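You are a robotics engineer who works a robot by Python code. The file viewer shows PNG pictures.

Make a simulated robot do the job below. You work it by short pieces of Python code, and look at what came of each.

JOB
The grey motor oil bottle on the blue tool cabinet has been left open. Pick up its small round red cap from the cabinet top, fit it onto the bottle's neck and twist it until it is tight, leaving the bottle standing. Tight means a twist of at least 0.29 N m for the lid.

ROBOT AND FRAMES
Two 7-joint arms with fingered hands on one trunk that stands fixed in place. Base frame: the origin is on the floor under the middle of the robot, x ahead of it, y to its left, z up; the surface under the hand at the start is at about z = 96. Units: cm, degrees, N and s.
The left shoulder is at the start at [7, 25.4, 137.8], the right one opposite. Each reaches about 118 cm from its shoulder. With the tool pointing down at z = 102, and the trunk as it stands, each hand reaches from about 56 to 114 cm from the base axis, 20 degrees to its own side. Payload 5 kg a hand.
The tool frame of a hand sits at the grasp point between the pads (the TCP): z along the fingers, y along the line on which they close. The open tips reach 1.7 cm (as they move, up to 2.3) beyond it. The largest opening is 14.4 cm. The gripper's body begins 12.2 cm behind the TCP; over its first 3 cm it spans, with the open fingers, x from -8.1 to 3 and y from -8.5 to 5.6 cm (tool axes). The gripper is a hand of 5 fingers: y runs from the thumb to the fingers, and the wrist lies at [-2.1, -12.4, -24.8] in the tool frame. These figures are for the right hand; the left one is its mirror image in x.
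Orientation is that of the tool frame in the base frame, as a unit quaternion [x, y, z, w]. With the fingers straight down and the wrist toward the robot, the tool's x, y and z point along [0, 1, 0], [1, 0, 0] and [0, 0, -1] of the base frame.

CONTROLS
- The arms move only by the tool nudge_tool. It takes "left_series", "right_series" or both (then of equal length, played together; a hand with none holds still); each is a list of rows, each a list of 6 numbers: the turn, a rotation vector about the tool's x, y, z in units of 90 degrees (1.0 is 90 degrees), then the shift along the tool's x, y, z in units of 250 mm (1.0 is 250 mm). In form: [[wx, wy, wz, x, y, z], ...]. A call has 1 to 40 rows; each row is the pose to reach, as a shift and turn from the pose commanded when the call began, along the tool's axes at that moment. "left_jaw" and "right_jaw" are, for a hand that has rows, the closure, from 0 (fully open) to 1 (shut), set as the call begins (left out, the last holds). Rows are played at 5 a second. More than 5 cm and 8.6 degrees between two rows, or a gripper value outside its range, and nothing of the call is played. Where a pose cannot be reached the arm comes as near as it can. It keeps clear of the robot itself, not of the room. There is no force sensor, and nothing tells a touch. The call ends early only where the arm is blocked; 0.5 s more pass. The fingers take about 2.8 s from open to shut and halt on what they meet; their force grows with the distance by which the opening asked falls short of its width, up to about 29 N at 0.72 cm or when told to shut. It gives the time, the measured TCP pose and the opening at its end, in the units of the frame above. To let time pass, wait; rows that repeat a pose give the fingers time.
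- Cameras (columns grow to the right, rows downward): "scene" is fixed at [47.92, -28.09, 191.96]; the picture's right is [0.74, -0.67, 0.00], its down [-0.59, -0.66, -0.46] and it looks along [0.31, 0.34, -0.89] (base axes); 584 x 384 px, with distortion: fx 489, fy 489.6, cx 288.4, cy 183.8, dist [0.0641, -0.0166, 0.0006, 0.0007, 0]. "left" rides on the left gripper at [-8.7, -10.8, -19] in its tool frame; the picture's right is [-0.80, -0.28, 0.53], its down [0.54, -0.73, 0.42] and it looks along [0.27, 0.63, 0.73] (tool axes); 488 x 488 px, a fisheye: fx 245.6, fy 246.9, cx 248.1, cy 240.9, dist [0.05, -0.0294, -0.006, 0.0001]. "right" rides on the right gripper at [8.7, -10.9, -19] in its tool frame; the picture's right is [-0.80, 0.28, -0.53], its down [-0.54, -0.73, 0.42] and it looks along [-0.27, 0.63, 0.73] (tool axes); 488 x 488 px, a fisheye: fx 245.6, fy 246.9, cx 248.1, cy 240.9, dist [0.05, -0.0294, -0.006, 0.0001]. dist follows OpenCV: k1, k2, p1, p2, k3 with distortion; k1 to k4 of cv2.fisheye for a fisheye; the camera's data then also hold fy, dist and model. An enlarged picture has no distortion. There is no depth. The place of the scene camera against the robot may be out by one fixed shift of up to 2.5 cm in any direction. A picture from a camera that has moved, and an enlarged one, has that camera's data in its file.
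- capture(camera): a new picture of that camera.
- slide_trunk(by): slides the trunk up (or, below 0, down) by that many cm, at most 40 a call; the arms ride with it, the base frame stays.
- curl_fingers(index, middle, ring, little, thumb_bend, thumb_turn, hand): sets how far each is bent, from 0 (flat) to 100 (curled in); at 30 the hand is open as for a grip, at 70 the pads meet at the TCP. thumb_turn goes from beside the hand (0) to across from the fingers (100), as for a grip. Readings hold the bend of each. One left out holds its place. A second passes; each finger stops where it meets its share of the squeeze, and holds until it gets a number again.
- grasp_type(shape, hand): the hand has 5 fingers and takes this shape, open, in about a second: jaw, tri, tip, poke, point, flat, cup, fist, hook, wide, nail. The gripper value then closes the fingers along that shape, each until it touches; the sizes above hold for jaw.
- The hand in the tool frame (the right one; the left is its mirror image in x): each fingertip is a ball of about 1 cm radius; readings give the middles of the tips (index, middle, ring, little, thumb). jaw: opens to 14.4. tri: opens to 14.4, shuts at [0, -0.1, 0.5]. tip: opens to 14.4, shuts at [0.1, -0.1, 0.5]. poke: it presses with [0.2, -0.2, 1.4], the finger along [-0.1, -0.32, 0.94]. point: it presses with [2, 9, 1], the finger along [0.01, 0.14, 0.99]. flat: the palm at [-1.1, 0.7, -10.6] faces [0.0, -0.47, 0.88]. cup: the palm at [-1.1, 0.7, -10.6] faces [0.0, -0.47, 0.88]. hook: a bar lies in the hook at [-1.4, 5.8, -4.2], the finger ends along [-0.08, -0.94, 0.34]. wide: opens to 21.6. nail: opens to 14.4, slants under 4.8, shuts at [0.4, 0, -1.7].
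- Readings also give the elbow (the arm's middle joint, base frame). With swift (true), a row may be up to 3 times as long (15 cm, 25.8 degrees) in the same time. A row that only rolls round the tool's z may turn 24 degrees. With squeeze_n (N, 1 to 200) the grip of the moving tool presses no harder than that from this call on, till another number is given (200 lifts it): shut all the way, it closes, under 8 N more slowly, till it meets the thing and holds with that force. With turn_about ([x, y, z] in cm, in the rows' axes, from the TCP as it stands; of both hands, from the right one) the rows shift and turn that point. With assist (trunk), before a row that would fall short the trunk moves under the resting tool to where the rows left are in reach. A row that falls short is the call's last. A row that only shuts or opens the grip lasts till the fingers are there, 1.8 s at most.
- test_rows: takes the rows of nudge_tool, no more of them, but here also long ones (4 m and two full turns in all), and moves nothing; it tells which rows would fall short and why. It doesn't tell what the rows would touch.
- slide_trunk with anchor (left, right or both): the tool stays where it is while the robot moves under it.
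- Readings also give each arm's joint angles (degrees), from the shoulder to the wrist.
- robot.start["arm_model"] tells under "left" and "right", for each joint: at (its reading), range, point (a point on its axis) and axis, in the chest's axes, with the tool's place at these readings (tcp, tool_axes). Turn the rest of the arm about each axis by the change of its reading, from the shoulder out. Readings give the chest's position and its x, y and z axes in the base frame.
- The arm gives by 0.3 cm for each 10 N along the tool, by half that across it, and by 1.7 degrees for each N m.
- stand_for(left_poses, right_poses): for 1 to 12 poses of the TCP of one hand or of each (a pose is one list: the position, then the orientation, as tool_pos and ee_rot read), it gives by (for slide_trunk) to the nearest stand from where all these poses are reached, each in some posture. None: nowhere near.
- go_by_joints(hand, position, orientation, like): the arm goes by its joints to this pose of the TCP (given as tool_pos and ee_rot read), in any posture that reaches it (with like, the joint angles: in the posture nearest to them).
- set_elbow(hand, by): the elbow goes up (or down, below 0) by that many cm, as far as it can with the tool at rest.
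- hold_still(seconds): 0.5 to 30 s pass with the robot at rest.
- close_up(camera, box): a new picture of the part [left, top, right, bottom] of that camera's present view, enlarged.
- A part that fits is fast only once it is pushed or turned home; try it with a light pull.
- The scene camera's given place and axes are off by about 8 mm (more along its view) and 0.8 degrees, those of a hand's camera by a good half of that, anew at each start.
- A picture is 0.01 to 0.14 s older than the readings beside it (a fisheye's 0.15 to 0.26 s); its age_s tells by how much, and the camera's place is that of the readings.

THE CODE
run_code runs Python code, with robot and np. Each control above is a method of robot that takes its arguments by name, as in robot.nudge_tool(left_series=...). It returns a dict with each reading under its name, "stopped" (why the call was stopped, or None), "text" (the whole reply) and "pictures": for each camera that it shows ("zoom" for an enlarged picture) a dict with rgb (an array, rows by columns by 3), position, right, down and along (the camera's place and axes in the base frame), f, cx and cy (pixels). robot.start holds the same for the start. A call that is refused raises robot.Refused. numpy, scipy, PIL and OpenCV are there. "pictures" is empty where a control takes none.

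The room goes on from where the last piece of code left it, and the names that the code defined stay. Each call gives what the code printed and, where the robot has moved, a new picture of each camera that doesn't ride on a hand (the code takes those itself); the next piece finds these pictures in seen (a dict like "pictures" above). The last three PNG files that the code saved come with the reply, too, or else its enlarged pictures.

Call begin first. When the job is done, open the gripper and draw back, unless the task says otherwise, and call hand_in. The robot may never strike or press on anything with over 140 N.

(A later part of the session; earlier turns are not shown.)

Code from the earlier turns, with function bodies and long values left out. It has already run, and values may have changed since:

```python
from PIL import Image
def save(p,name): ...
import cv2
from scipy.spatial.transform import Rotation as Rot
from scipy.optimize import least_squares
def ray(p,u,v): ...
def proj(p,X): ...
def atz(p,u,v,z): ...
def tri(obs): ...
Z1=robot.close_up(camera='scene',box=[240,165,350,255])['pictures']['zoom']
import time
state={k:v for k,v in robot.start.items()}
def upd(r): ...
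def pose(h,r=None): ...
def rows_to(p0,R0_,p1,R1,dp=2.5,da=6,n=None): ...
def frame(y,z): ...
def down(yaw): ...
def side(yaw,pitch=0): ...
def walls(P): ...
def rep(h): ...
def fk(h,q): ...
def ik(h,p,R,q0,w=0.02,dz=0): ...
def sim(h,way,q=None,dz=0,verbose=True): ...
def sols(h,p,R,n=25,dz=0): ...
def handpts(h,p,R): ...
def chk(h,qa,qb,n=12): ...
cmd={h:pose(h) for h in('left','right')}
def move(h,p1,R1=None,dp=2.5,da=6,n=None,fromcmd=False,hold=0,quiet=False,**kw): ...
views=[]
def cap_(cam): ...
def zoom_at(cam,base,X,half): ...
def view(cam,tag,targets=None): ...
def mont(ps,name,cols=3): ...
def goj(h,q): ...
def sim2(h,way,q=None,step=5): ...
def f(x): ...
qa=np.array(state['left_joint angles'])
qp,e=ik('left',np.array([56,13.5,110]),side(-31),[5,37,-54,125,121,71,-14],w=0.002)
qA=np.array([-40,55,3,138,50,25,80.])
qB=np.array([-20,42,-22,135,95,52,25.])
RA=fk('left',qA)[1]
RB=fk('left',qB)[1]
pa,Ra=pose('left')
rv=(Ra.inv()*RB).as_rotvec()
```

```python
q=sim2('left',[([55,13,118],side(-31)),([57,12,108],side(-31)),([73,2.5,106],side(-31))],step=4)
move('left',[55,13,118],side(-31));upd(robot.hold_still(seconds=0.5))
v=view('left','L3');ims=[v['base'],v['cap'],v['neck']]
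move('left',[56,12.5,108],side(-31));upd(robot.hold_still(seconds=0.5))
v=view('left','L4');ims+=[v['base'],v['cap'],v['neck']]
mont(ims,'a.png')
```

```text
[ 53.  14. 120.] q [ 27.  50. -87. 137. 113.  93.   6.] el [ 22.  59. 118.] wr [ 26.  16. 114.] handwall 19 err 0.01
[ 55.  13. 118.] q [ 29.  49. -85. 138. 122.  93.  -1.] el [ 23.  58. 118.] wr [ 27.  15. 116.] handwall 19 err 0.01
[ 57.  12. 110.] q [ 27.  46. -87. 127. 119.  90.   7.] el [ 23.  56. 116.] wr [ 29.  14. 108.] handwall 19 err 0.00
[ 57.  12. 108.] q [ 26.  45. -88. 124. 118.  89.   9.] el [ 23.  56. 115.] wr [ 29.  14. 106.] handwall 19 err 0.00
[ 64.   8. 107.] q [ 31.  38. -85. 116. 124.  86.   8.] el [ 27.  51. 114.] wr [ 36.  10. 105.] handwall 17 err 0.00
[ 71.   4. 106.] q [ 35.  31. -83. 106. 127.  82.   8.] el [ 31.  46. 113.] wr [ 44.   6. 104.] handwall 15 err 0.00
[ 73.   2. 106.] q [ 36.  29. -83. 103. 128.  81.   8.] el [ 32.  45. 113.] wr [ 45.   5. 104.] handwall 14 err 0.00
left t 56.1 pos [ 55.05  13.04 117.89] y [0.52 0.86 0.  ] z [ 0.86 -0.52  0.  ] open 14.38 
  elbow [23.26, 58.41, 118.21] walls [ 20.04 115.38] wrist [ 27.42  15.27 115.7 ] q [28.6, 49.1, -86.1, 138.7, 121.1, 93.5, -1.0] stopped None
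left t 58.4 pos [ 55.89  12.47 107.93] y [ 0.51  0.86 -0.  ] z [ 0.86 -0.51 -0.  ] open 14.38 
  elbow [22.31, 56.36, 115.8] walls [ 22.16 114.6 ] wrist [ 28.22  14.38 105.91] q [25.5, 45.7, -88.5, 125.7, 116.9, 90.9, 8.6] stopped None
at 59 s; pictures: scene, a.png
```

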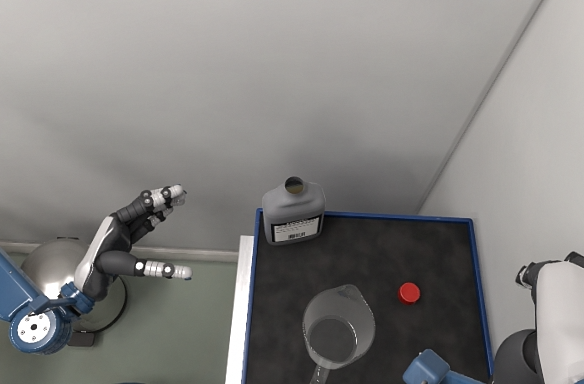

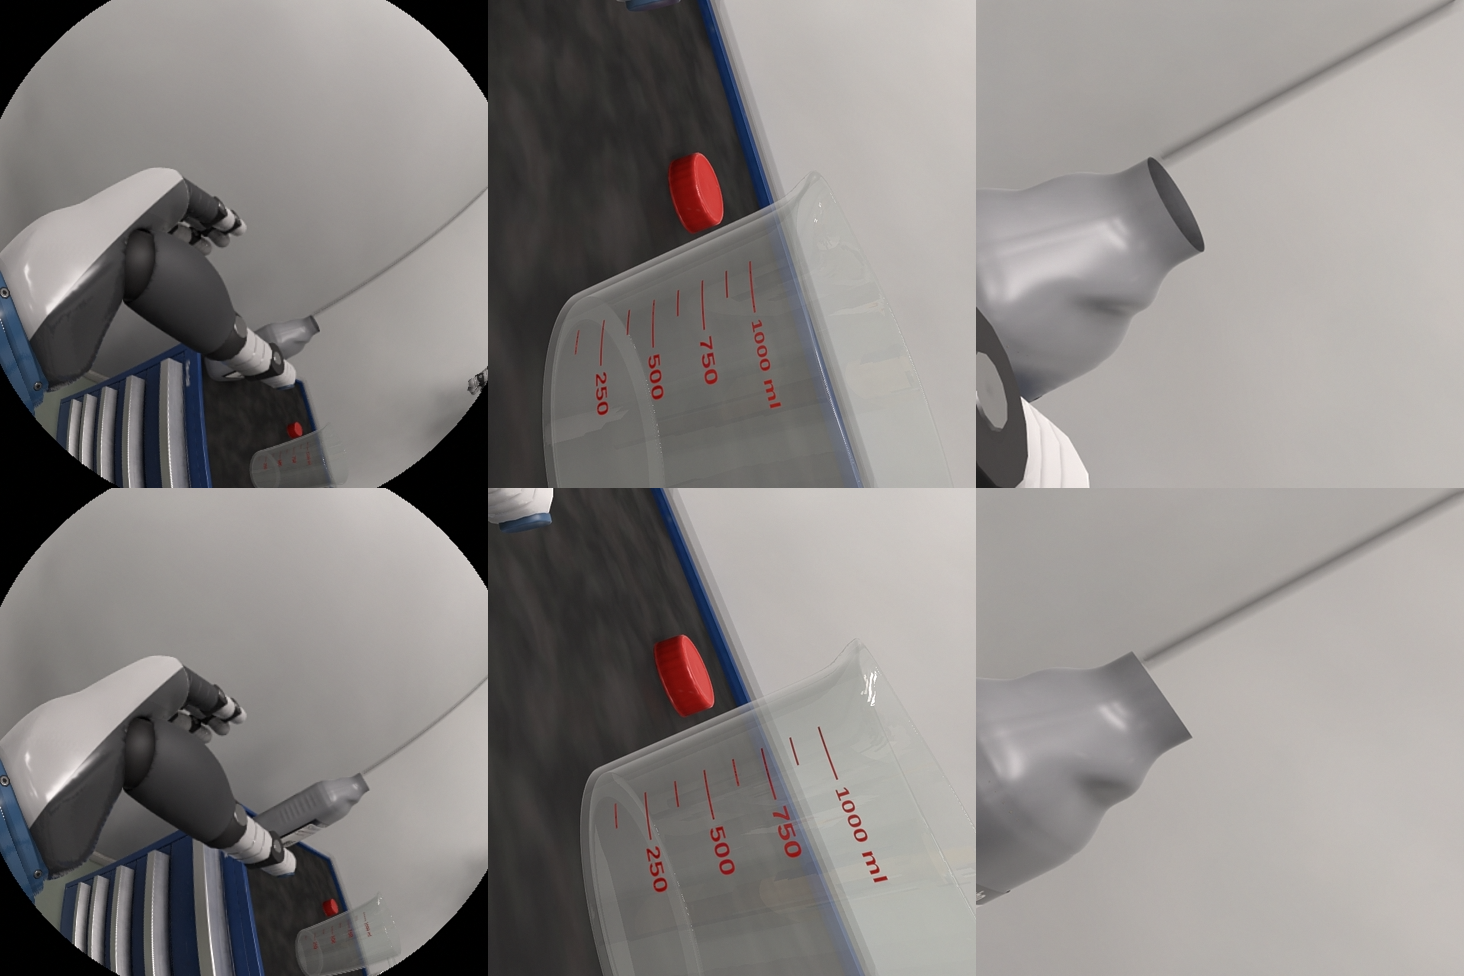

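```python
from scipy.ndimage import map_coordinates,gaussian_filter
def circ(c,r,n=72,R=None):
    a=np.linspace(0,2*np.pi,n,endpoint=False);P=np.stack([r*np.cos(a),r*np.sin(a),0*a],1)
    return np.array(c)+(P if R is None else R.apply(P))
def redmask(p):
    a=p['rgb'].astype(float);s=(a[...,0]-np.maximum(a[...,1],a[...,2]))
    return s
def redcontour(p,thr=None):
    s=gaussian_filter(redmask(p),0.7);a=p['rgb'].astype(float);m=((s>22)&(s>0.35*a[...,0])).astype(np.uint8)
    cs,_=cv2.findContours(m,cv2.RETR_EXTERNAL,cv2.CHAIN_APPROX_NONE);c=max(cs,key=cv2.contourArea)[:,0,:].astype(float);return c
def rimtrace(p,c,r,search=40,band=4):
    g=gaussian_filter(p['rgb'].astype(float),(1,1,0));U=proj(p,circ(c,r));T=np.roll(U,-1,0)-np.roll(U,1,0);N=np.stack([T[:,1],-T[:,0]],1);N/=np.linalg.norm(N,axis=1)[:,None]
    def resp(P):
        A=P+N*1.2;B=P-N*1.2
        return np.sqrt(sum((map_coordinates(g[...,k],[A[:,1],A[:,0]],order=1,mode='nearest')-map_coordinates(g[...,k],[B[:,1],B[:,0]],order=1,mode='nearest'))**2 for k in range(3)))
    m=U.mean(0);best=(-1,)
    for sc in(0.94,0.97,1,1.03,1.06):
        for dx in range(-search,search+1,2):
            for dy in range(-search,search+1,2):
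                s=np.minimum(resp(m+(U-m)*sc+[dx,dy]),25).mean()
                if s>best[0]:best=(s,sc,dx,dy)
    U=m+(U-m)*best[1]+best[2:];ts=np.arange(-band,band+.01,0.25);Rr=np.array([resp(U+N*t) for t in ts]);k=Rr.argmax(0)
    ok=(Rr.max(0)>8)&(k>0)&(k<len(ts)-1)
    return (U+N*ts[k][:,None])[ok],best
def draw(p,pts,col=(0,255,0),im=None):
    im=np.ascontiguousarray(p['rgb'].astype(np.uint8)).copy() if im is None else im
    for u,v in pts:
        if abs(u)<1e4 and abs(v)<1e4: cv2.circle(im,(int(round(u)),int(round(v))),1,col,-1)
    return im
V={v['tag']:v for v in views};ims=[]
for t in['S0','R0','L0','R1','R2','R3','L1','L3']:
    v=V[t];v['rim'],b=rimtrace(v['neck'],[74.7,1.6,117.0],1.85);print(t,b,len(v['rim']));ims.append(draw(v['neck'],v['rim'])[:,:488])
V['L4']['ends']=np.array([[1132.5-976,652-488],[1192-976,738-488.]])
ims.append(draw(V['L4']['neck'],V['L4']['ends']))
mont(ims,'a.png');ims=[]
for t in['S0','R0','L0','R1','R4','L1','L2','L3','L4']:
    v=V[t];v['sil']=redcontour(v['cap'])[::4];ims.append(draw(v['cap'],v['sil'])[:,:488])
mont(ims,'b.png')
```

```text
S0 (np.float64(17.021257335431955), 0.94, 32, 40) 70
R0 (np.float64(25.0), 0.94, -26, -20) 72
L0 (np.float64(18.813624529132923), 0.94, -18, -8) 72
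R1 (np.float64(25.0), 0.94, -22, -28) 72
R2 (np.float64(22.052154516887146), 0.94, -26, -22) 71
R3 (np.float64(21.841669901047382), 0.97, -40, 0) 67
L1 (np.float64(22.780652110206056), 0.94, -12, 6) 72
L3 (np.float64(24.488457407794222), 0.94, 0, -22) 72
at 59 s; pictures: a.png, b.png
```

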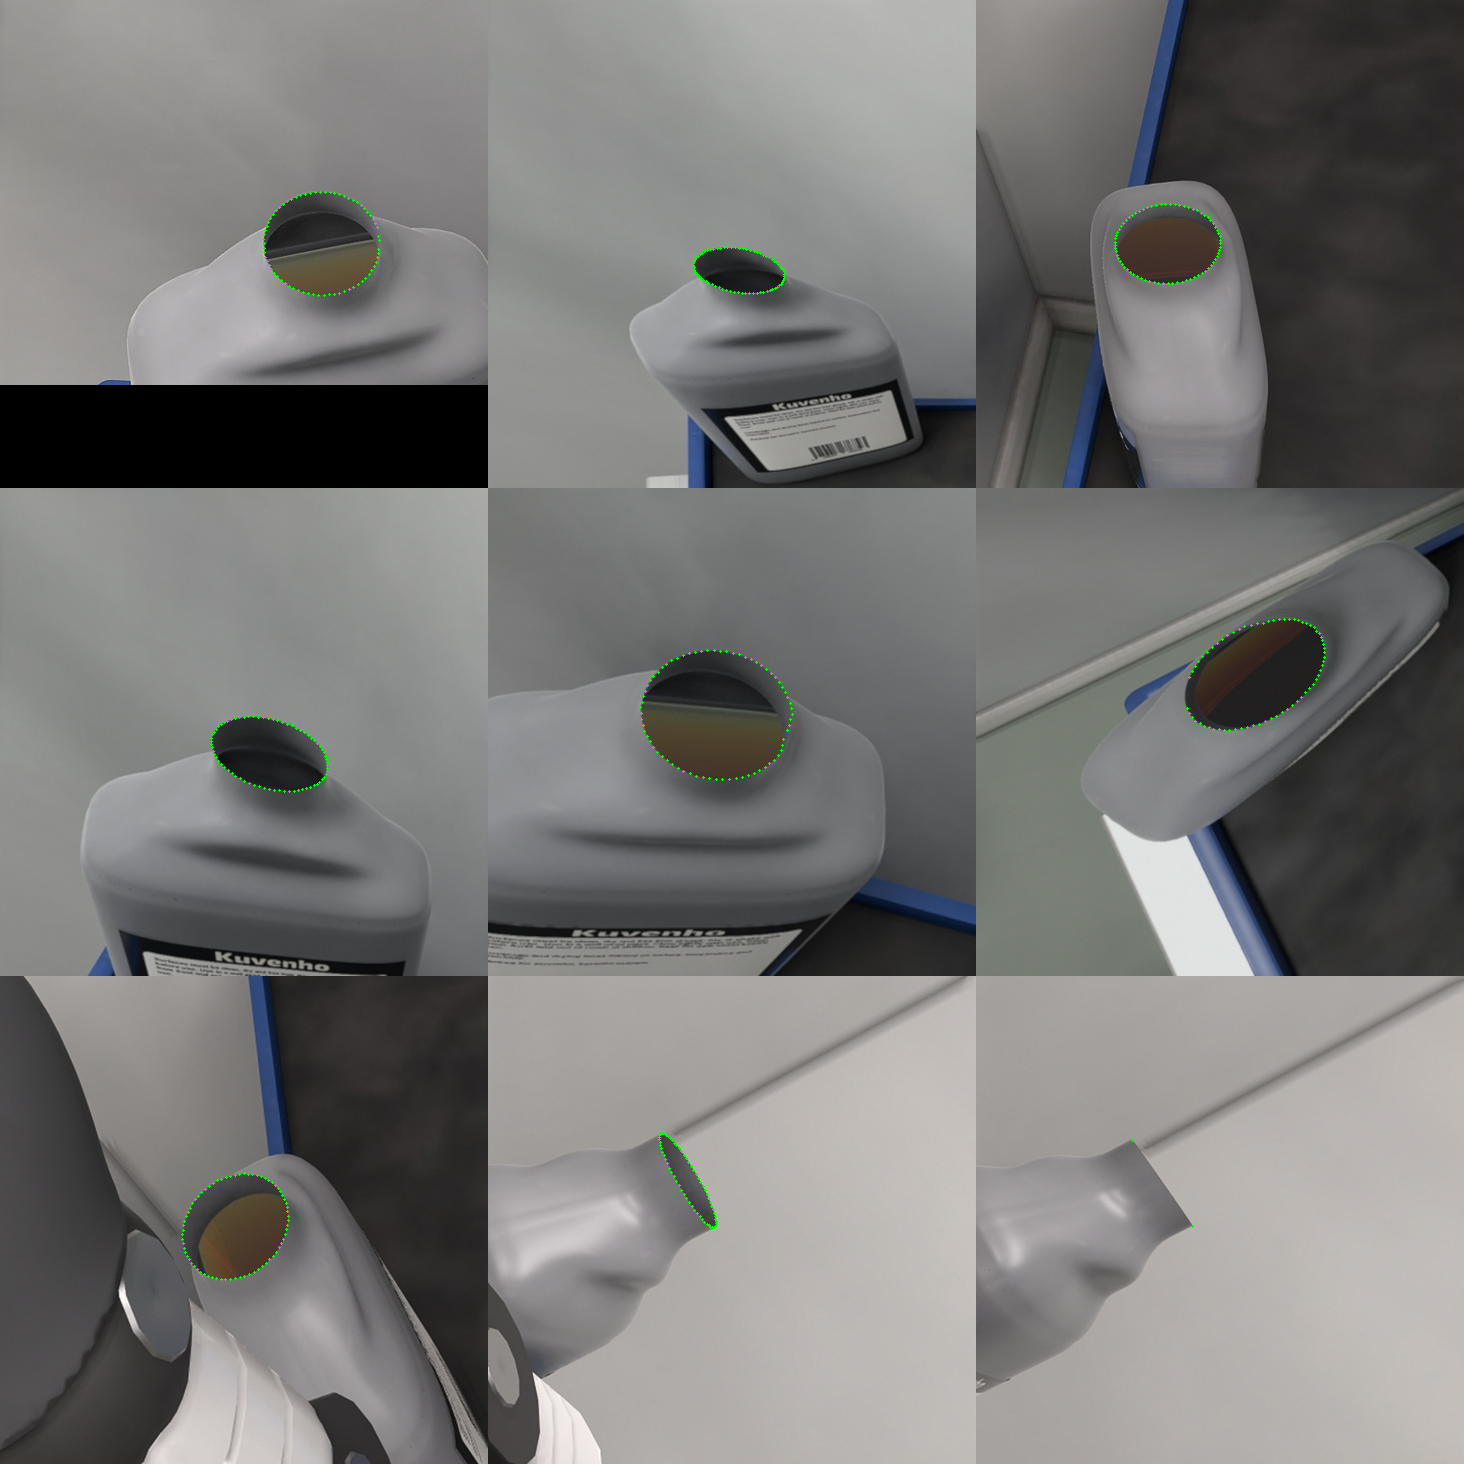

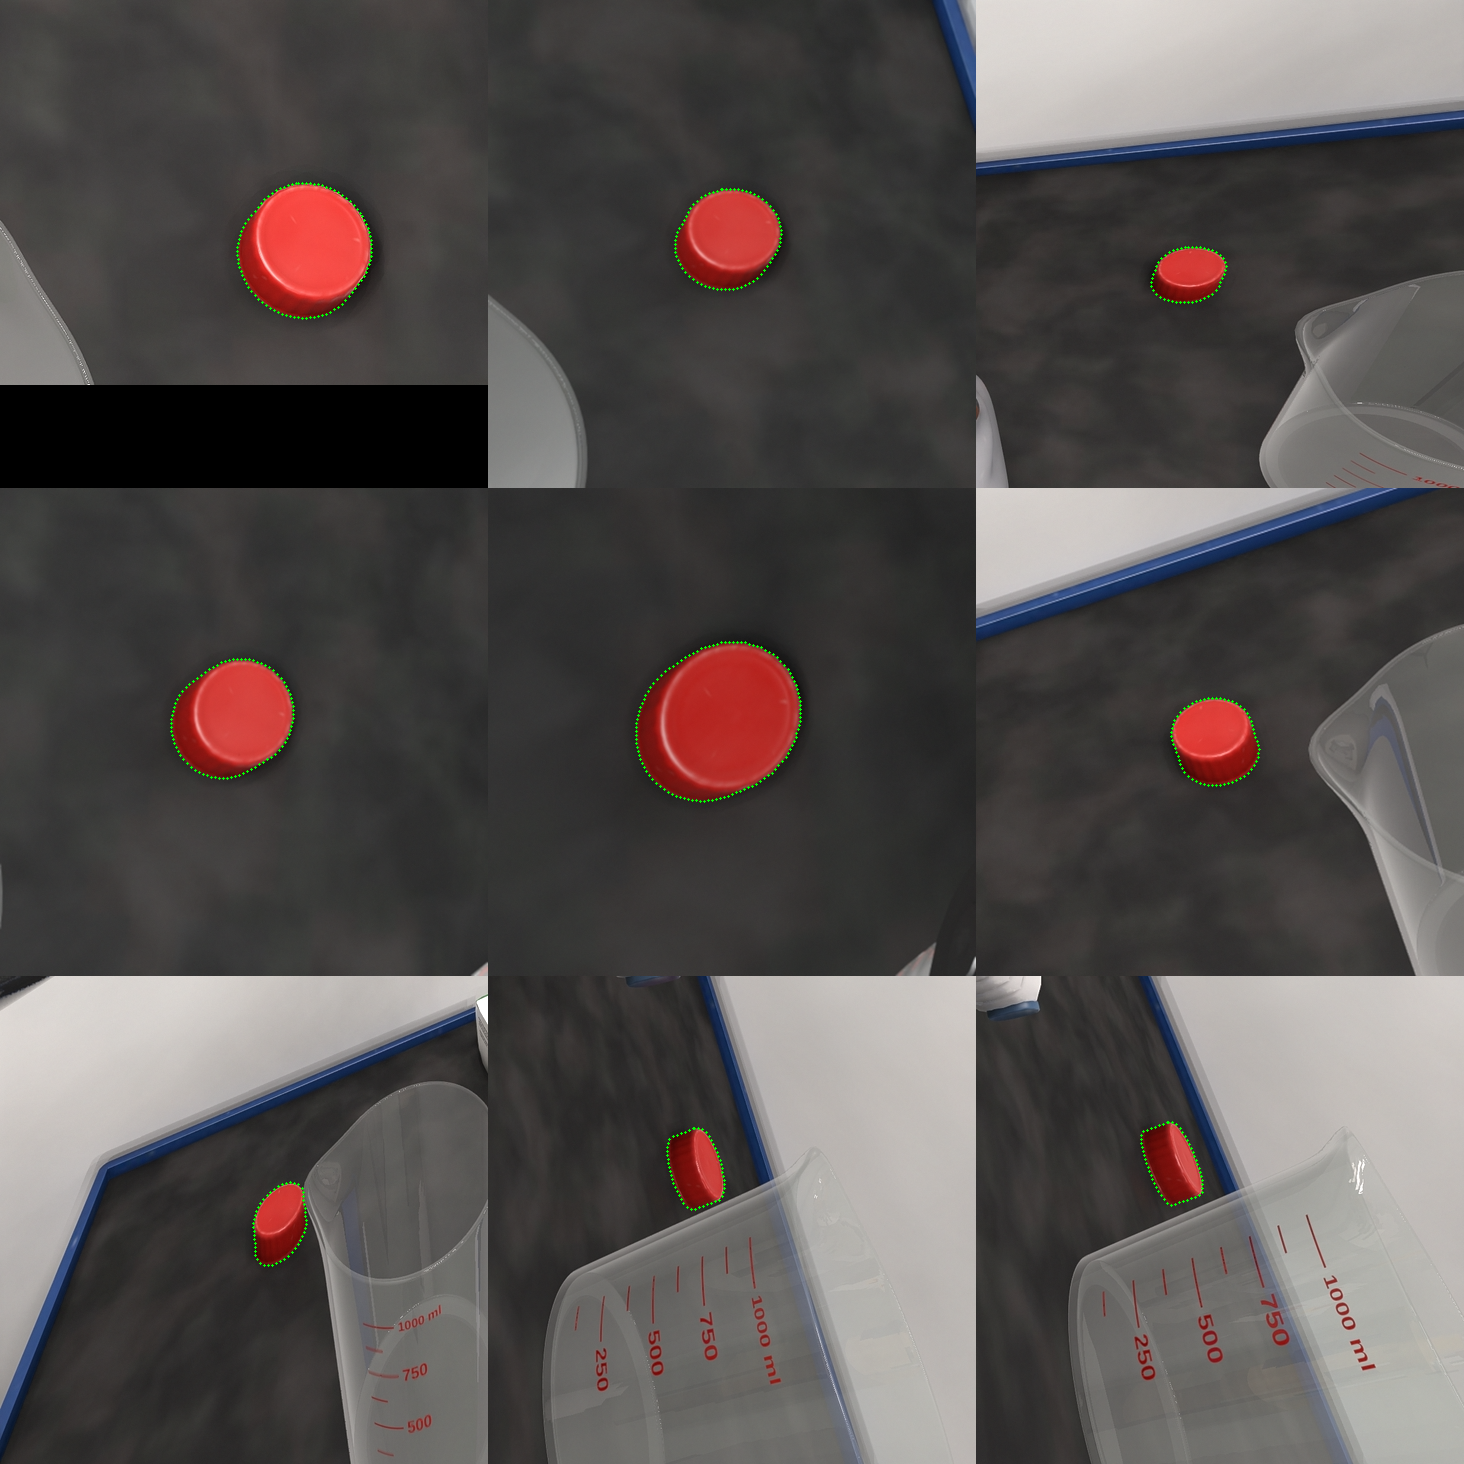

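```python
from scipy.spatial import ConvexHull
def corr(p,Rt,c,extra=None):
    # c: rot(deg,3), trans(cm,3) in tool axes (or base for scene)
    q={k:v for k,v in p.items()};w=np.radians(c[:3]);t=np.array(c[3:6])
    if Rt is not None: w=Rt.apply(w);t=Rt.apply(t)
    if extra is not None: w=w+np.radians(extra[:3]);t=t+extra[3:]
    D=Rot.from_rotvec(w)
    for k in('right','down','along'): q[k]=D.apply(np.array(p[k],float))
    q['position']=np.array(p['position'])+t;return q
def hulldist(U,pts):
    E=ConvexHull(U).equations;return (pts@E[:,:2].T+E[:,2]).max(1)
def capshape(c,r,h,R=None,b=0.15):
    up=np.array([0,0,1.]) if R is None else R.apply([0,0,1.]);c=np.array(c)
    return np.r_[circ(c,r-b,48,R),circ(c-up*b,r,48,R),circ(c-up*h,r,48,R)]
for v in views:
    if v['tag']=='R3': 
        s=redcontour(v['cap'])[::4];v['sil']=s[~((s[:,0]>255)&(s[:,1]>235))]
def bundle(vs,x0=None):
    n=len(vs)
    def unpack(x): return dict(scene=x[0:6],right=x[6:12],left=x[12:18]),x[18:23],x[23:27],x[27:].reshape(n,6)
    def f(x,verbose=False):
        C,cp,nk,ex=unpack(x);res=[]
        for i,v in enumerate(vs):
            Rt=v['pose'][1] if v['pose'] else None;o=[]
            if 'sil' in v:
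                d=hulldist(proj(corr(v['cap'],Rt,C[v['cam']],ex[i]),capshape(cp[:3],cp[3],cp[4])),v['sil']);res.append(d*3/np.sqrt(len(d)));o.append(('cap',d.std().round(2)))
            if 'rim' in v:
                d=hulldist(proj(corr(v['neck'],Rt,C[v['cam']],ex[i]),circ(nk[:3],nk[3])),v['rim']);res.append(d*3/np.sqrt(len(d)));o.append(('rim',d.std().round(2)))
            if 'ends' in v:
                U=proj(corr(v['neck'],Rt,C[v['cam']],ex[i]),circ(nk[:3],nk[3],180));e=v['ends'];u=(e[1]-e[0]);s=U@u;d=np.r_[U[s.argmin()]-e[0],U[s.argmax()]-e[1]];res.append(d*0.7);o.append(('ends',d))
            if verbose: print(v['tag'],o,ex[i])
        res+=[C['scene'][:3]/0.8,C['scene'][3:]/1.5,C['right']/0.4,C['left']/0.4,(ex/np.array([.06,.06,.06,.04,.04,.04])).ravel()]
        return np.concatenate(res)
    x0=np.r_[np.zeros(18),83,-23.5,97.8,2,1.8,74.7,1.6,117,1.75,np.zeros(6*n)]
    s=least_squares(f,x0,diff_step=None,x_scale=0.1,max_nfev=30);f(s.x,True);cov=np.linalg.inv(s.jac.T@s.jac);sd=np.sqrt(np.diag(cov))
    C,cp,nk,ex=unpack(s.x);print('cost',s.cost,C,'\ncap',cp,sd[18:23],'\nneck',nk,sd[23:27],'\nsd',sd[:18]);return C,cp,nk
t0=time.time();CAL,cp,nk=bundle(views);print(time.time()-t0)
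```

```text
S0 [('cap', np.float64(0.44)), ('rim', np.float64(0.27))] [ 0. -0.  0.  0.  0.  0.]
R0 [('cap', np.float64(0.39)), ('rim', np.float64(0.25))] [-0.02  0.01  0.01 -0.02 -0.    0.02]
L0 [('cap', np.float64(0.43)), ('rim', np.float64(0.27))] [ 0.02  0.06 -0.   -0.03 -0.02 -0.02]
R1 [('cap', np.float64(0.39)), ('rim', np.float64(0.25))] [-0.04 -0.04  0.03  0.01 -0.02 -0.02]
R2 [('rim', np.float64(0.83))] [-0.   -0.06 -0.02  0.05 -0.    0.02]
R3 [('cap', np.float64(0.43)), ('rim', np.float64(0.44))] [ 0.09  0.07 -0.03 -0.02  0.03 -0.03]
R4 [('cap', np.float64(0.58))] [ 0.04 -0.02  0.01  0.01  0.03  0.01]
L1 [('cap', np.float64(0.37)), ('rim', np.float64(0.21))] [-0.02 -0.08  0.02  0.04  0.01  0.03]
L2 [('cap', np.float64(0.44))] [-0.06  0.01 -0.06 -0.01 -0.03  0.01]
L3 [('cap', np.float64(0.34)), ('rim', np.float64(0.15))] [ 0.01  0.03 -0.02 -0.01 -0.   -0.01]
L4 [('cap', np.float64(0.33)), ('ends', array([-0.9 , -0.73,  0.5 , -0.03]))] [-0.02  0.   -0.02 -0.01  0.    0.  ]
cost 32.06612071378214 {'scene': array([ 0.  , -0.13,  0.17,  0.04,  1.53,  1.3 ]), 'right': array([ 0.38, -0.31, -0.15, -0.35,  0.83,  0.44]), 'left': array([-0.37,  0.17,  0.34,  0.18, -0.3 ,  0.23])} 
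cap [ 82.91 -23.28  98.16   1.97   2.26] [0.09 0.05 0.09 0.01 0.04] 
neck [ 75.08   2.1  117.06   1.7 ] [0.07 0.04 0.07 0.01] 
sd [0.3  0.45 0.39 0.77 0.54 0.38 0.14 0.09 0.11 0.06 0.1  0.08 0.09 0.09 0.06 0.08 0.07 0.08]
8.894410610198975
at 59 s; pictures: none, as the robot has not moved
```

```python
def C_(v,k): return corr(v[k],v['pose'][1] if v['pose'] else None,CAL[v['cam']])
def Cs(p): return corr(p,None,CAL['scene'])
def Ch(p,h): return corr(p,pose(h)[1],CAL[h])
CAP=cp[:3].copy();NECK=nk[:3].copy()
a=C_(V['R0'],'neck');b=Cs(Z1);P=[]
for u,w in(((214,408),(188,251)),((410,380),(407,209)),((268,471),(196,329)),((427,440),(398,285))):
    X,e=tri([(a,*u),(b,*w)]);P.append(X);print(X,e)
for i,j in((0,1),(2,3)):d=P[j]-P[i];print(np.degrees(np.arctan2(d[1],d[0])))
# jug rim
print('spout',tri([(C_(V['L4'],'cap'),857-488,640-488),(C_(V['L1'],'cap'),822-488,262),(C_(V['L0'],'cap'),1297-976,330)]))
def box(c,yaw,hx,hy,z0,z1):
    R=Rot.from_euler('z',yaw,degrees=True);pts=[]
    for z in(z0,z1):
        for s in np.linspace(-1,1,25):
            pts+=[[s*hx,hy,z],[s*hx,-hy,z],[hx,s*hy,z],[-hx,s*hy,z]]
    return R.apply(pts)+[c[0],c[1],0]
B=box(NECK,-34,5.6,2.6,96,112);ims=[]
for t in('S0','R0','L0','R2','R3','L3'):
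    p=C_(V[t],'neck');ims.append(draw(p,proj(p,B))[:,:488])
mont(ims,'a.png')
p=Cs(cap_('scene'));im=draw(p,proj(p,circ([65.3,-19.5,110.5],6.5)));im=draw(p,proj(p,B),im=im);Image.fromarray(im).resize((1168,768)).save('b.png')
```

```text
[ 69.55   2.32 108.13] [0.08 0.08]
[ 78.14  -2.63 108.07] [0.08 0.08]
[69.3   1.83 99.94] [0.09 0.09]
[78.48 -2.38 97.89] [0.06 0.06]
-29.9383399634252
-24.67282455173326
spout (array([ 71.76, -16.17, 110.37]), array([0.08, 0.17, 0.11]))
at 59 s; pictures: a.png, b.png
```

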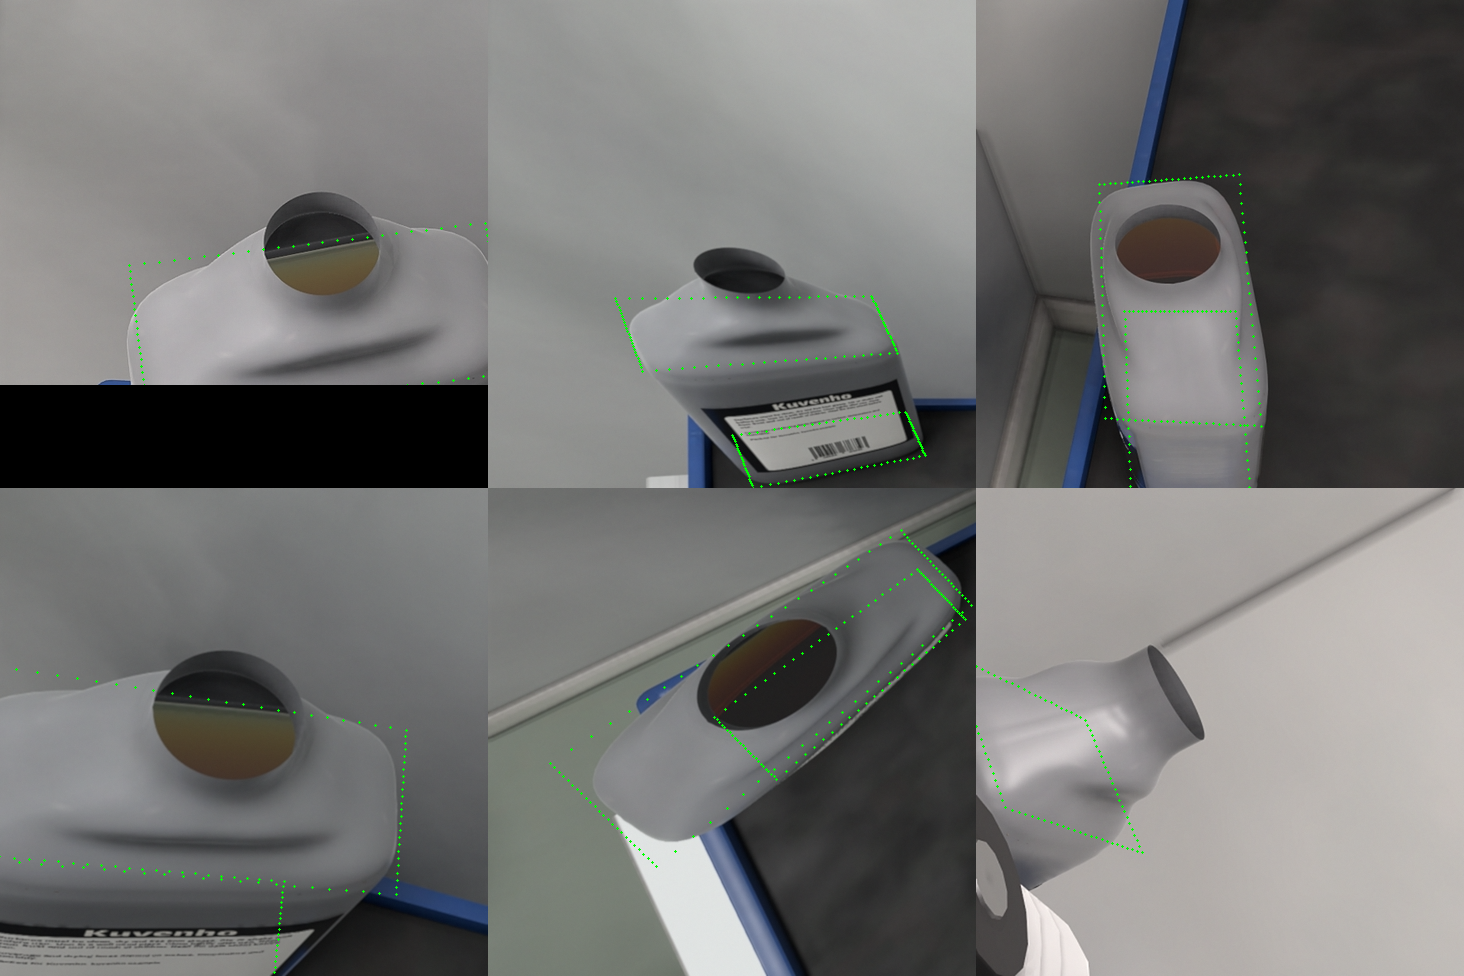

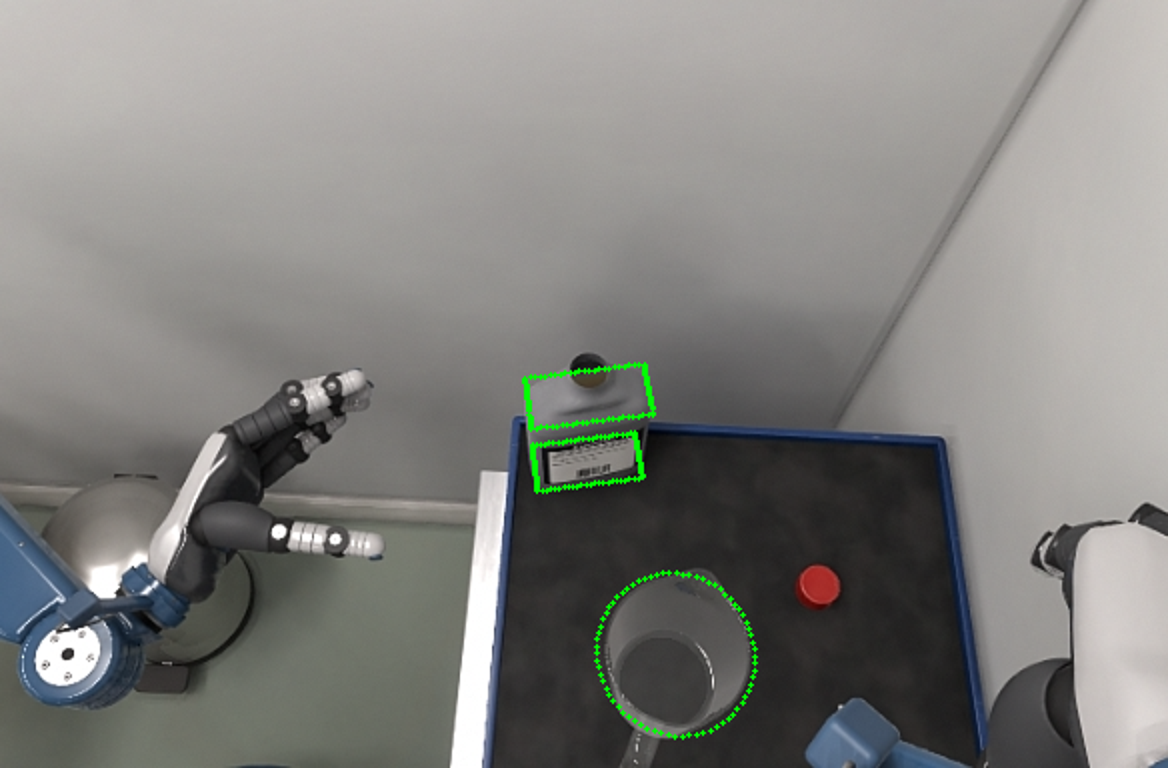

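```python
move('right',[80,-25,124],down(20))
upd(robot.grasp_type(shape='tri',hand='right'));print(state['right_opening'],state['right_fingertips'],state['right_bend'])
Z=[[0,0,0,0,0,0]]
def grip(h,j,n=1,**kw):
    r=upd(robot.nudge_tool(**{h+'_series':Z*n,h+'_jaw':float(j)},**kw));print(h,'jaw',j,'open',state[h+'_opening'],state[h+'_fingertips'],state[h+'_bend'],r['stopped']);return r
ims=[]
for j in(0.5,0.65,0.73):
    grip('right',j,2)
ims.append(cap_('right'))
b=cap_('left');ims.append(b);ims.append(zoom_at('left',b,pose('right')[0]+[0,0,4],45))
grip('right',0.5,2)
mont(ims,'a.png')
```

```text
right t 61.4 pos [ 80.09 -25.   123.92] y [ 0.94  0.34 -0.  ] z [-0.  0. -1.] open 14.39 
  elbow [37.47, -59.87, 138.86] walls [93.64 21.68] wrist [ 69.17 -31.2  148.73] q [71.2, 51.1, -62.5, 102.8, -116.3, 71.8, -151.6] stopped None
14.23 [[1.23, 8.13, 0.54], [-1.4, 8.21, 0.67], [-3.49, -1.04, -7.14], [-5.11, -1.25, -7.97], [-0.05, -8.28, 0.29]] [31.0, 30.0, 92.0, 93.0, 31.0, 97.0]
right jaw 0.5 open 7.06 [[1.26, 4.48, 0.57], [-1.32, 4.5, 0.66], [-3.46, -1.04, -7.95], [-5.1, -1.23, -8.77], [-0.01, -4.66, 0.34]] [50.0, 50.0, 95.0, 96.0, 50.0, 100.0] None
right jaw 0.65 open 5.17 [[1.19, 3.47, 0.54], [-1.22, 3.5, 0.53], [-3.55, -0.98, -7.78], [-5.07, -1.18, -8.68], [0.03, -3.62, 0.41]] [56.0, 56.0, 95.0, 96.0, 56.0, 100.0] None
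right jaw 0.73 open 3.87 [[1.16, 2.93, 0.6], [-1.2, 2.96, 0.56], [-3.59, -0.98, -7.91], [-5.13, -1.12, -8.77], [0.01, -3.11, 0.42]] [59.0, 59.0, 95.0, 96.0, 59.0, 100.0] None
right jaw 0.5 open 6.94 [[1.14, 4.44, 0.63], [-1.28, 4.63, 0.6], [-3.59, -0.98, -7.91], [-5.13, -1.12, -8.77], [0.0, -4.71, 0.38]] [50.0, 50.0, 95.0, 96.0, 52.0, 100.0] None
at 69 s; pictures: scene, a.png
```

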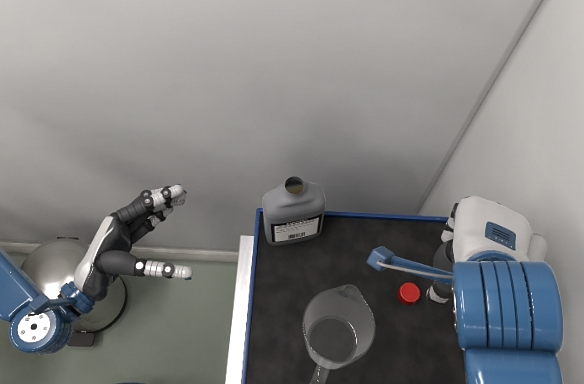

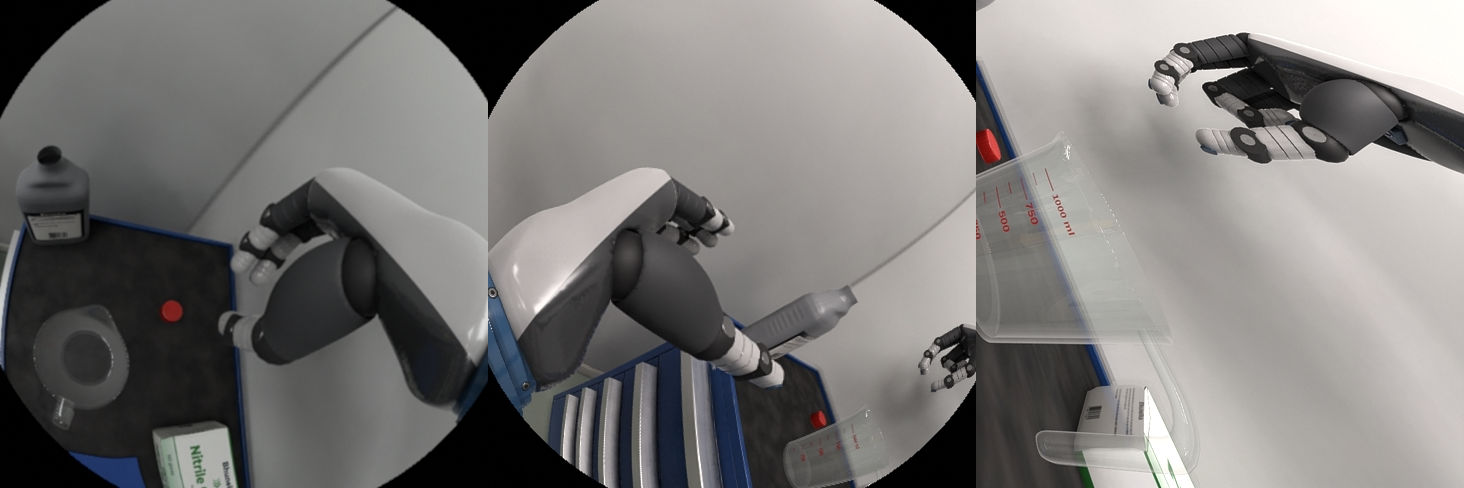

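```python
def settle(h,p,R,tol=0.05,it=2):
    for i in range(it):
        upd(robot.hold_still(seconds=0.5));pm,Rm=pose(h);e=np.array(p)-pm;dR=R*Rm.inv()
        if np.linalg.norm(e)<tol and np.degrees(dR.magnitude())<0.25: break
        rows=rows_to(pm,Rm,p,R,n=2);upd(robot.nudge_tool(**{h+'_series':rows}))
    cmd[h]=(np.array(p,float),R);rep(h)
move('right',[CAP[0],CAP[1],114],down(20));move('right',[CAP[0],CAP[1],104],down(20),dp=1.5);settle('right',[CAP[0],CAP[1],104],down(20))
v=view('right','R5',dict(cap=(CAP,50)))
p=C_(v,'cap');im=draw(p,proj(p,capshape(CAP,cp[3],cp[4])))
P,R=pose('right');im=draw(p,proj(p,P+R.apply(state['right_fingertips'])),(255,255,0),im)
b=cap_('left');z=zoom_at('left',b,CAP+[-3,0,8],45)
mont([v['base'],im,z],'a.png')
```

```text
right t 70.3 pos [ 82.58 -23.16 114.15] y [ 0.94  0.34 -0.  ] z [-0.  0. -1.] open 6.95 
  elbow [38.59, -57.34, 134.45] walls [91.05 22.68] wrist [ 71.72 -29.51 138.95] q [65.5, 47.5, -65.6, 97.4, -122.0, 63.9, -152.2] stopped None
right t 72.5 pos [ 83.04 -23.29 103.86] y [0.94 0.34 0.  ] z [ 0.  0. -1.] open 6.95 
  elbow [37.9, -56.59, 130.35] walls [91.01 23.7 ] wrist [ 72.07 -29.54 128.64] q [59.2, 45.8, -68.4, 92.9, -127.9, 55.9, -151.5] stopped None
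right t 74.9 pos [ 82.82 -23.38 103.98] y [0.94 0.34 0.  ] z [ 0.  0. -1.] open 6.95 
  elbow [37.46, -56.58, 130.56] walls [91.32 24.02] wrist [ 71.85 -29.63 128.76] q [59.2, 46.1, -68.4, 93.4, -127.9, 56.0, -151.3] stopped None
at 75 s; pictures: scene, a.png
```

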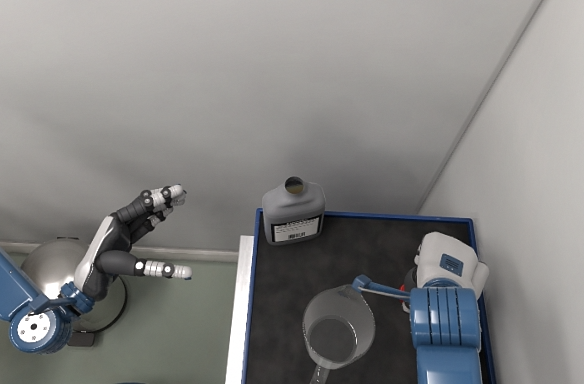

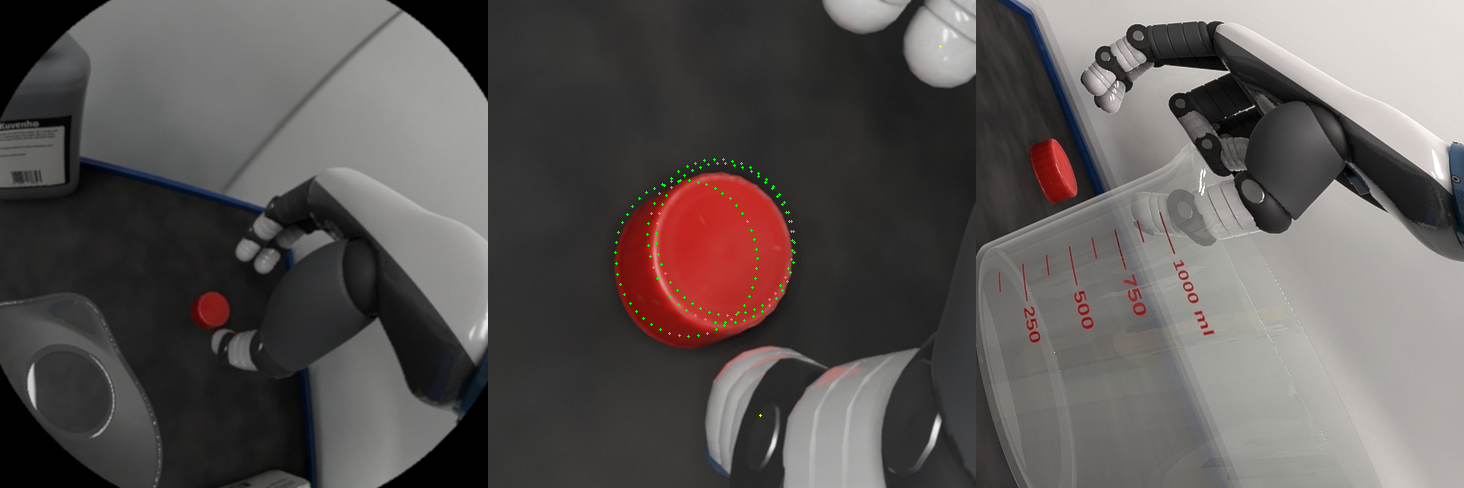

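```python
v=views[-1];v['sil']=redcontour(v['cap'])[::4]
CAL,cp,nk=bundle(views)
b=cap_('right');P,R=pose('right');z=zoom_at('right',b,P+R.apply([0,0.5,0.5]),70);p=Ch(z,'right')
im=draw(p,proj(p,P+R.apply(state['right_fingertips'])),(255,255,0))
for t in np.array(state['right_fingertips'])[[0,1,4]]:
    X=P+R.apply(t);u=proj(p,X)[0];d=(X-p['position'])@p['along'];cv2.circle(im,tuple(int(round(x)) for x in u),int(round(p['f']*1.0/d)),(0,255,0),1)
im=draw(p,proj(p,capshape(cp[:3],cp[3],cp[4])),im=im)
Image.fromarray(im).resize((976,976),Image.LANCZOS).save('a.png')
```

```text
S0 [('cap', np.float64(0.44)), ('rim', np.float64(0.27))] [-0. -0.  0.  0.  0.  0.]
R0 [('cap', np.float64(0.43)), ('rim', np.float64(0.31))] [-0.03 -0.01  0.01 -0.02 -0.01  0.03]
L0 [('cap', np.float64(0.45)), ('rim', np.float64(0.23))] [ 0.03  0.06 -0.01 -0.02 -0.01 -0.02]
R1 [('cap', np.float64(0.35)), ('rim', np.float64(0.25))] [-0.06 -0.02  0.01  0.01 -0.03 -0.03]
R2 [('rim', np.float64(0.8))] [-0.04 -0.03 -0.02  0.03 -0.03  0.01]
R3 [('cap', np.float64(0.44)), ('rim', np.float64(0.45))] [ 0.11  0.07 -0.02 -0.03  0.04 -0.03]
R4 [('cap', np.float64(0.56))] [ 0.01  0.03  0.   -0.02  0.01  0.  ]
L1 [('cap', np.float64(0.4)), ('rim', np.float64(0.23))] [-0.04 -0.08  0.03  0.03  0.02  0.03]
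L2 [('cap', np.float64(0.47))] [-0.07  0.02 -0.08 -0.02 -0.04  0.01]
L3 [('cap', np.float64(0.39)), ('rim', np.float64(0.16))] [ 0.02  0.04 -0.03 -0.01 -0.   -0.01]
L4 [('cap', np.float64(0.34)), ('ends', array([-0.95, -0.63,  0.36, -0.  ]))] [-0.02  0.02 -0.03 -0.01 -0.   -0.  ]
R5 [('cap', np.float64(0.68))] [ 0.06 -0.07  0.04  0.06  0.06  0.02]
cost 41.969321069664396 {'scene': array([-0.01, -0.11,  0.11,  0.05,  1.52,  1.43]), 'right': array([ 0.64, -0.4 , -0.22, -0.33,  1.04,  0.34]), 'left': array([-0.31,  0.11,  0.34,  0.23, -0.25,  0.16])} 
cap [ 82.94 -23.34  98.1    1.98   2.26] [0.08 0.05 0.09 0.01 0.03] 
neck [ 75.14   2.09 117.03   1.7 ] [0.07 0.04 0.07 0.01] 
sd [0.3  0.45 0.39 0.77 0.54 0.38 0.11 0.08 0.1  0.06 0.08 0.08 0.08 0.09 0.06 0.08 0.07 0.07]
at 75 s; pictures: a.png
```

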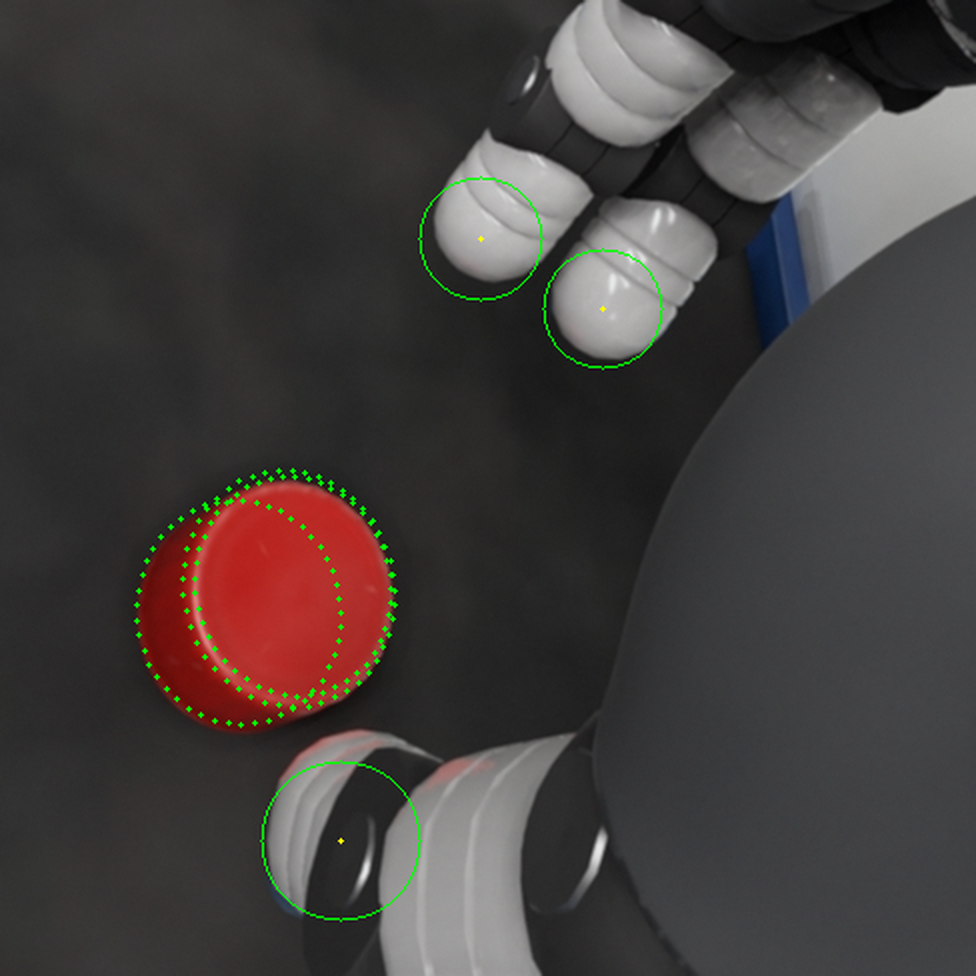

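```python
CAP=cp[:3].copy();NECK=nk[:3].copy()
move('right',[CAP[0],CAP[1],99.5],down(20),dp=1.0)
move('right',[CAP[0],CAP[1],97.9],down(20),dp=0.5);upd(robot.hold_still(seconds=0.5));rep('right')
v=view('right','R6',dict(cap=(CAP,60)))
p=C_(v,'cap');im=draw(p,proj(p,capshape(CAP,cp[3],cp[4])))
P,R=pose('right');im=draw(p,proj(p,P+R.apply(state['right_fingertips'])),(255,255,0),im)
b=cap_('left');z=zoom_at('left',b,CAP+[0,0,0],25)
mont([v['base'],im,z],'a.png')
```

```text
right t 76.9 pos [ 82.96 -23.49  99.64] y [0.94 0.34 0.  ] z [ 0. -0. -1.] open 6.95 
  elbow [37.27, -56.0, 129.05] walls [91.04 24.56] wrist [ 71.98 -29.67 124.43] q [56.8, 44.9, -69.5, 90.7, -130.0, 52.5, -151.4] stopped None
right t 78.1 pos [ 82.91 -23.08  97.9 ] y [ 0.94  0.35 -0.  ] z [-0. -0. -1.] open 6.95 
  elbow [37.37, -55.55, 128.06] walls [90.65 24.81] wrist [ 72.1  -29.38 122.73] q [56.0, 44.3, -70.0, 89.4, -130.3, 51.0, -152.0] stopped None
right t 78.6 pos [ 82.92 -23.09  97.92] y [ 0.94  0.35 -0.  ] z [-0. -0. -1.] open 6.95 
  elbow [37.37, -55.55, 128.06] walls [90.65 24.81] wrist [ 72.11 -29.39 122.75] q [56.0, 44.3, -70.0, 89.5, -130.3, 51.0, -152.0] stopped None
at 79 s; pictures: scene, a.png
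```

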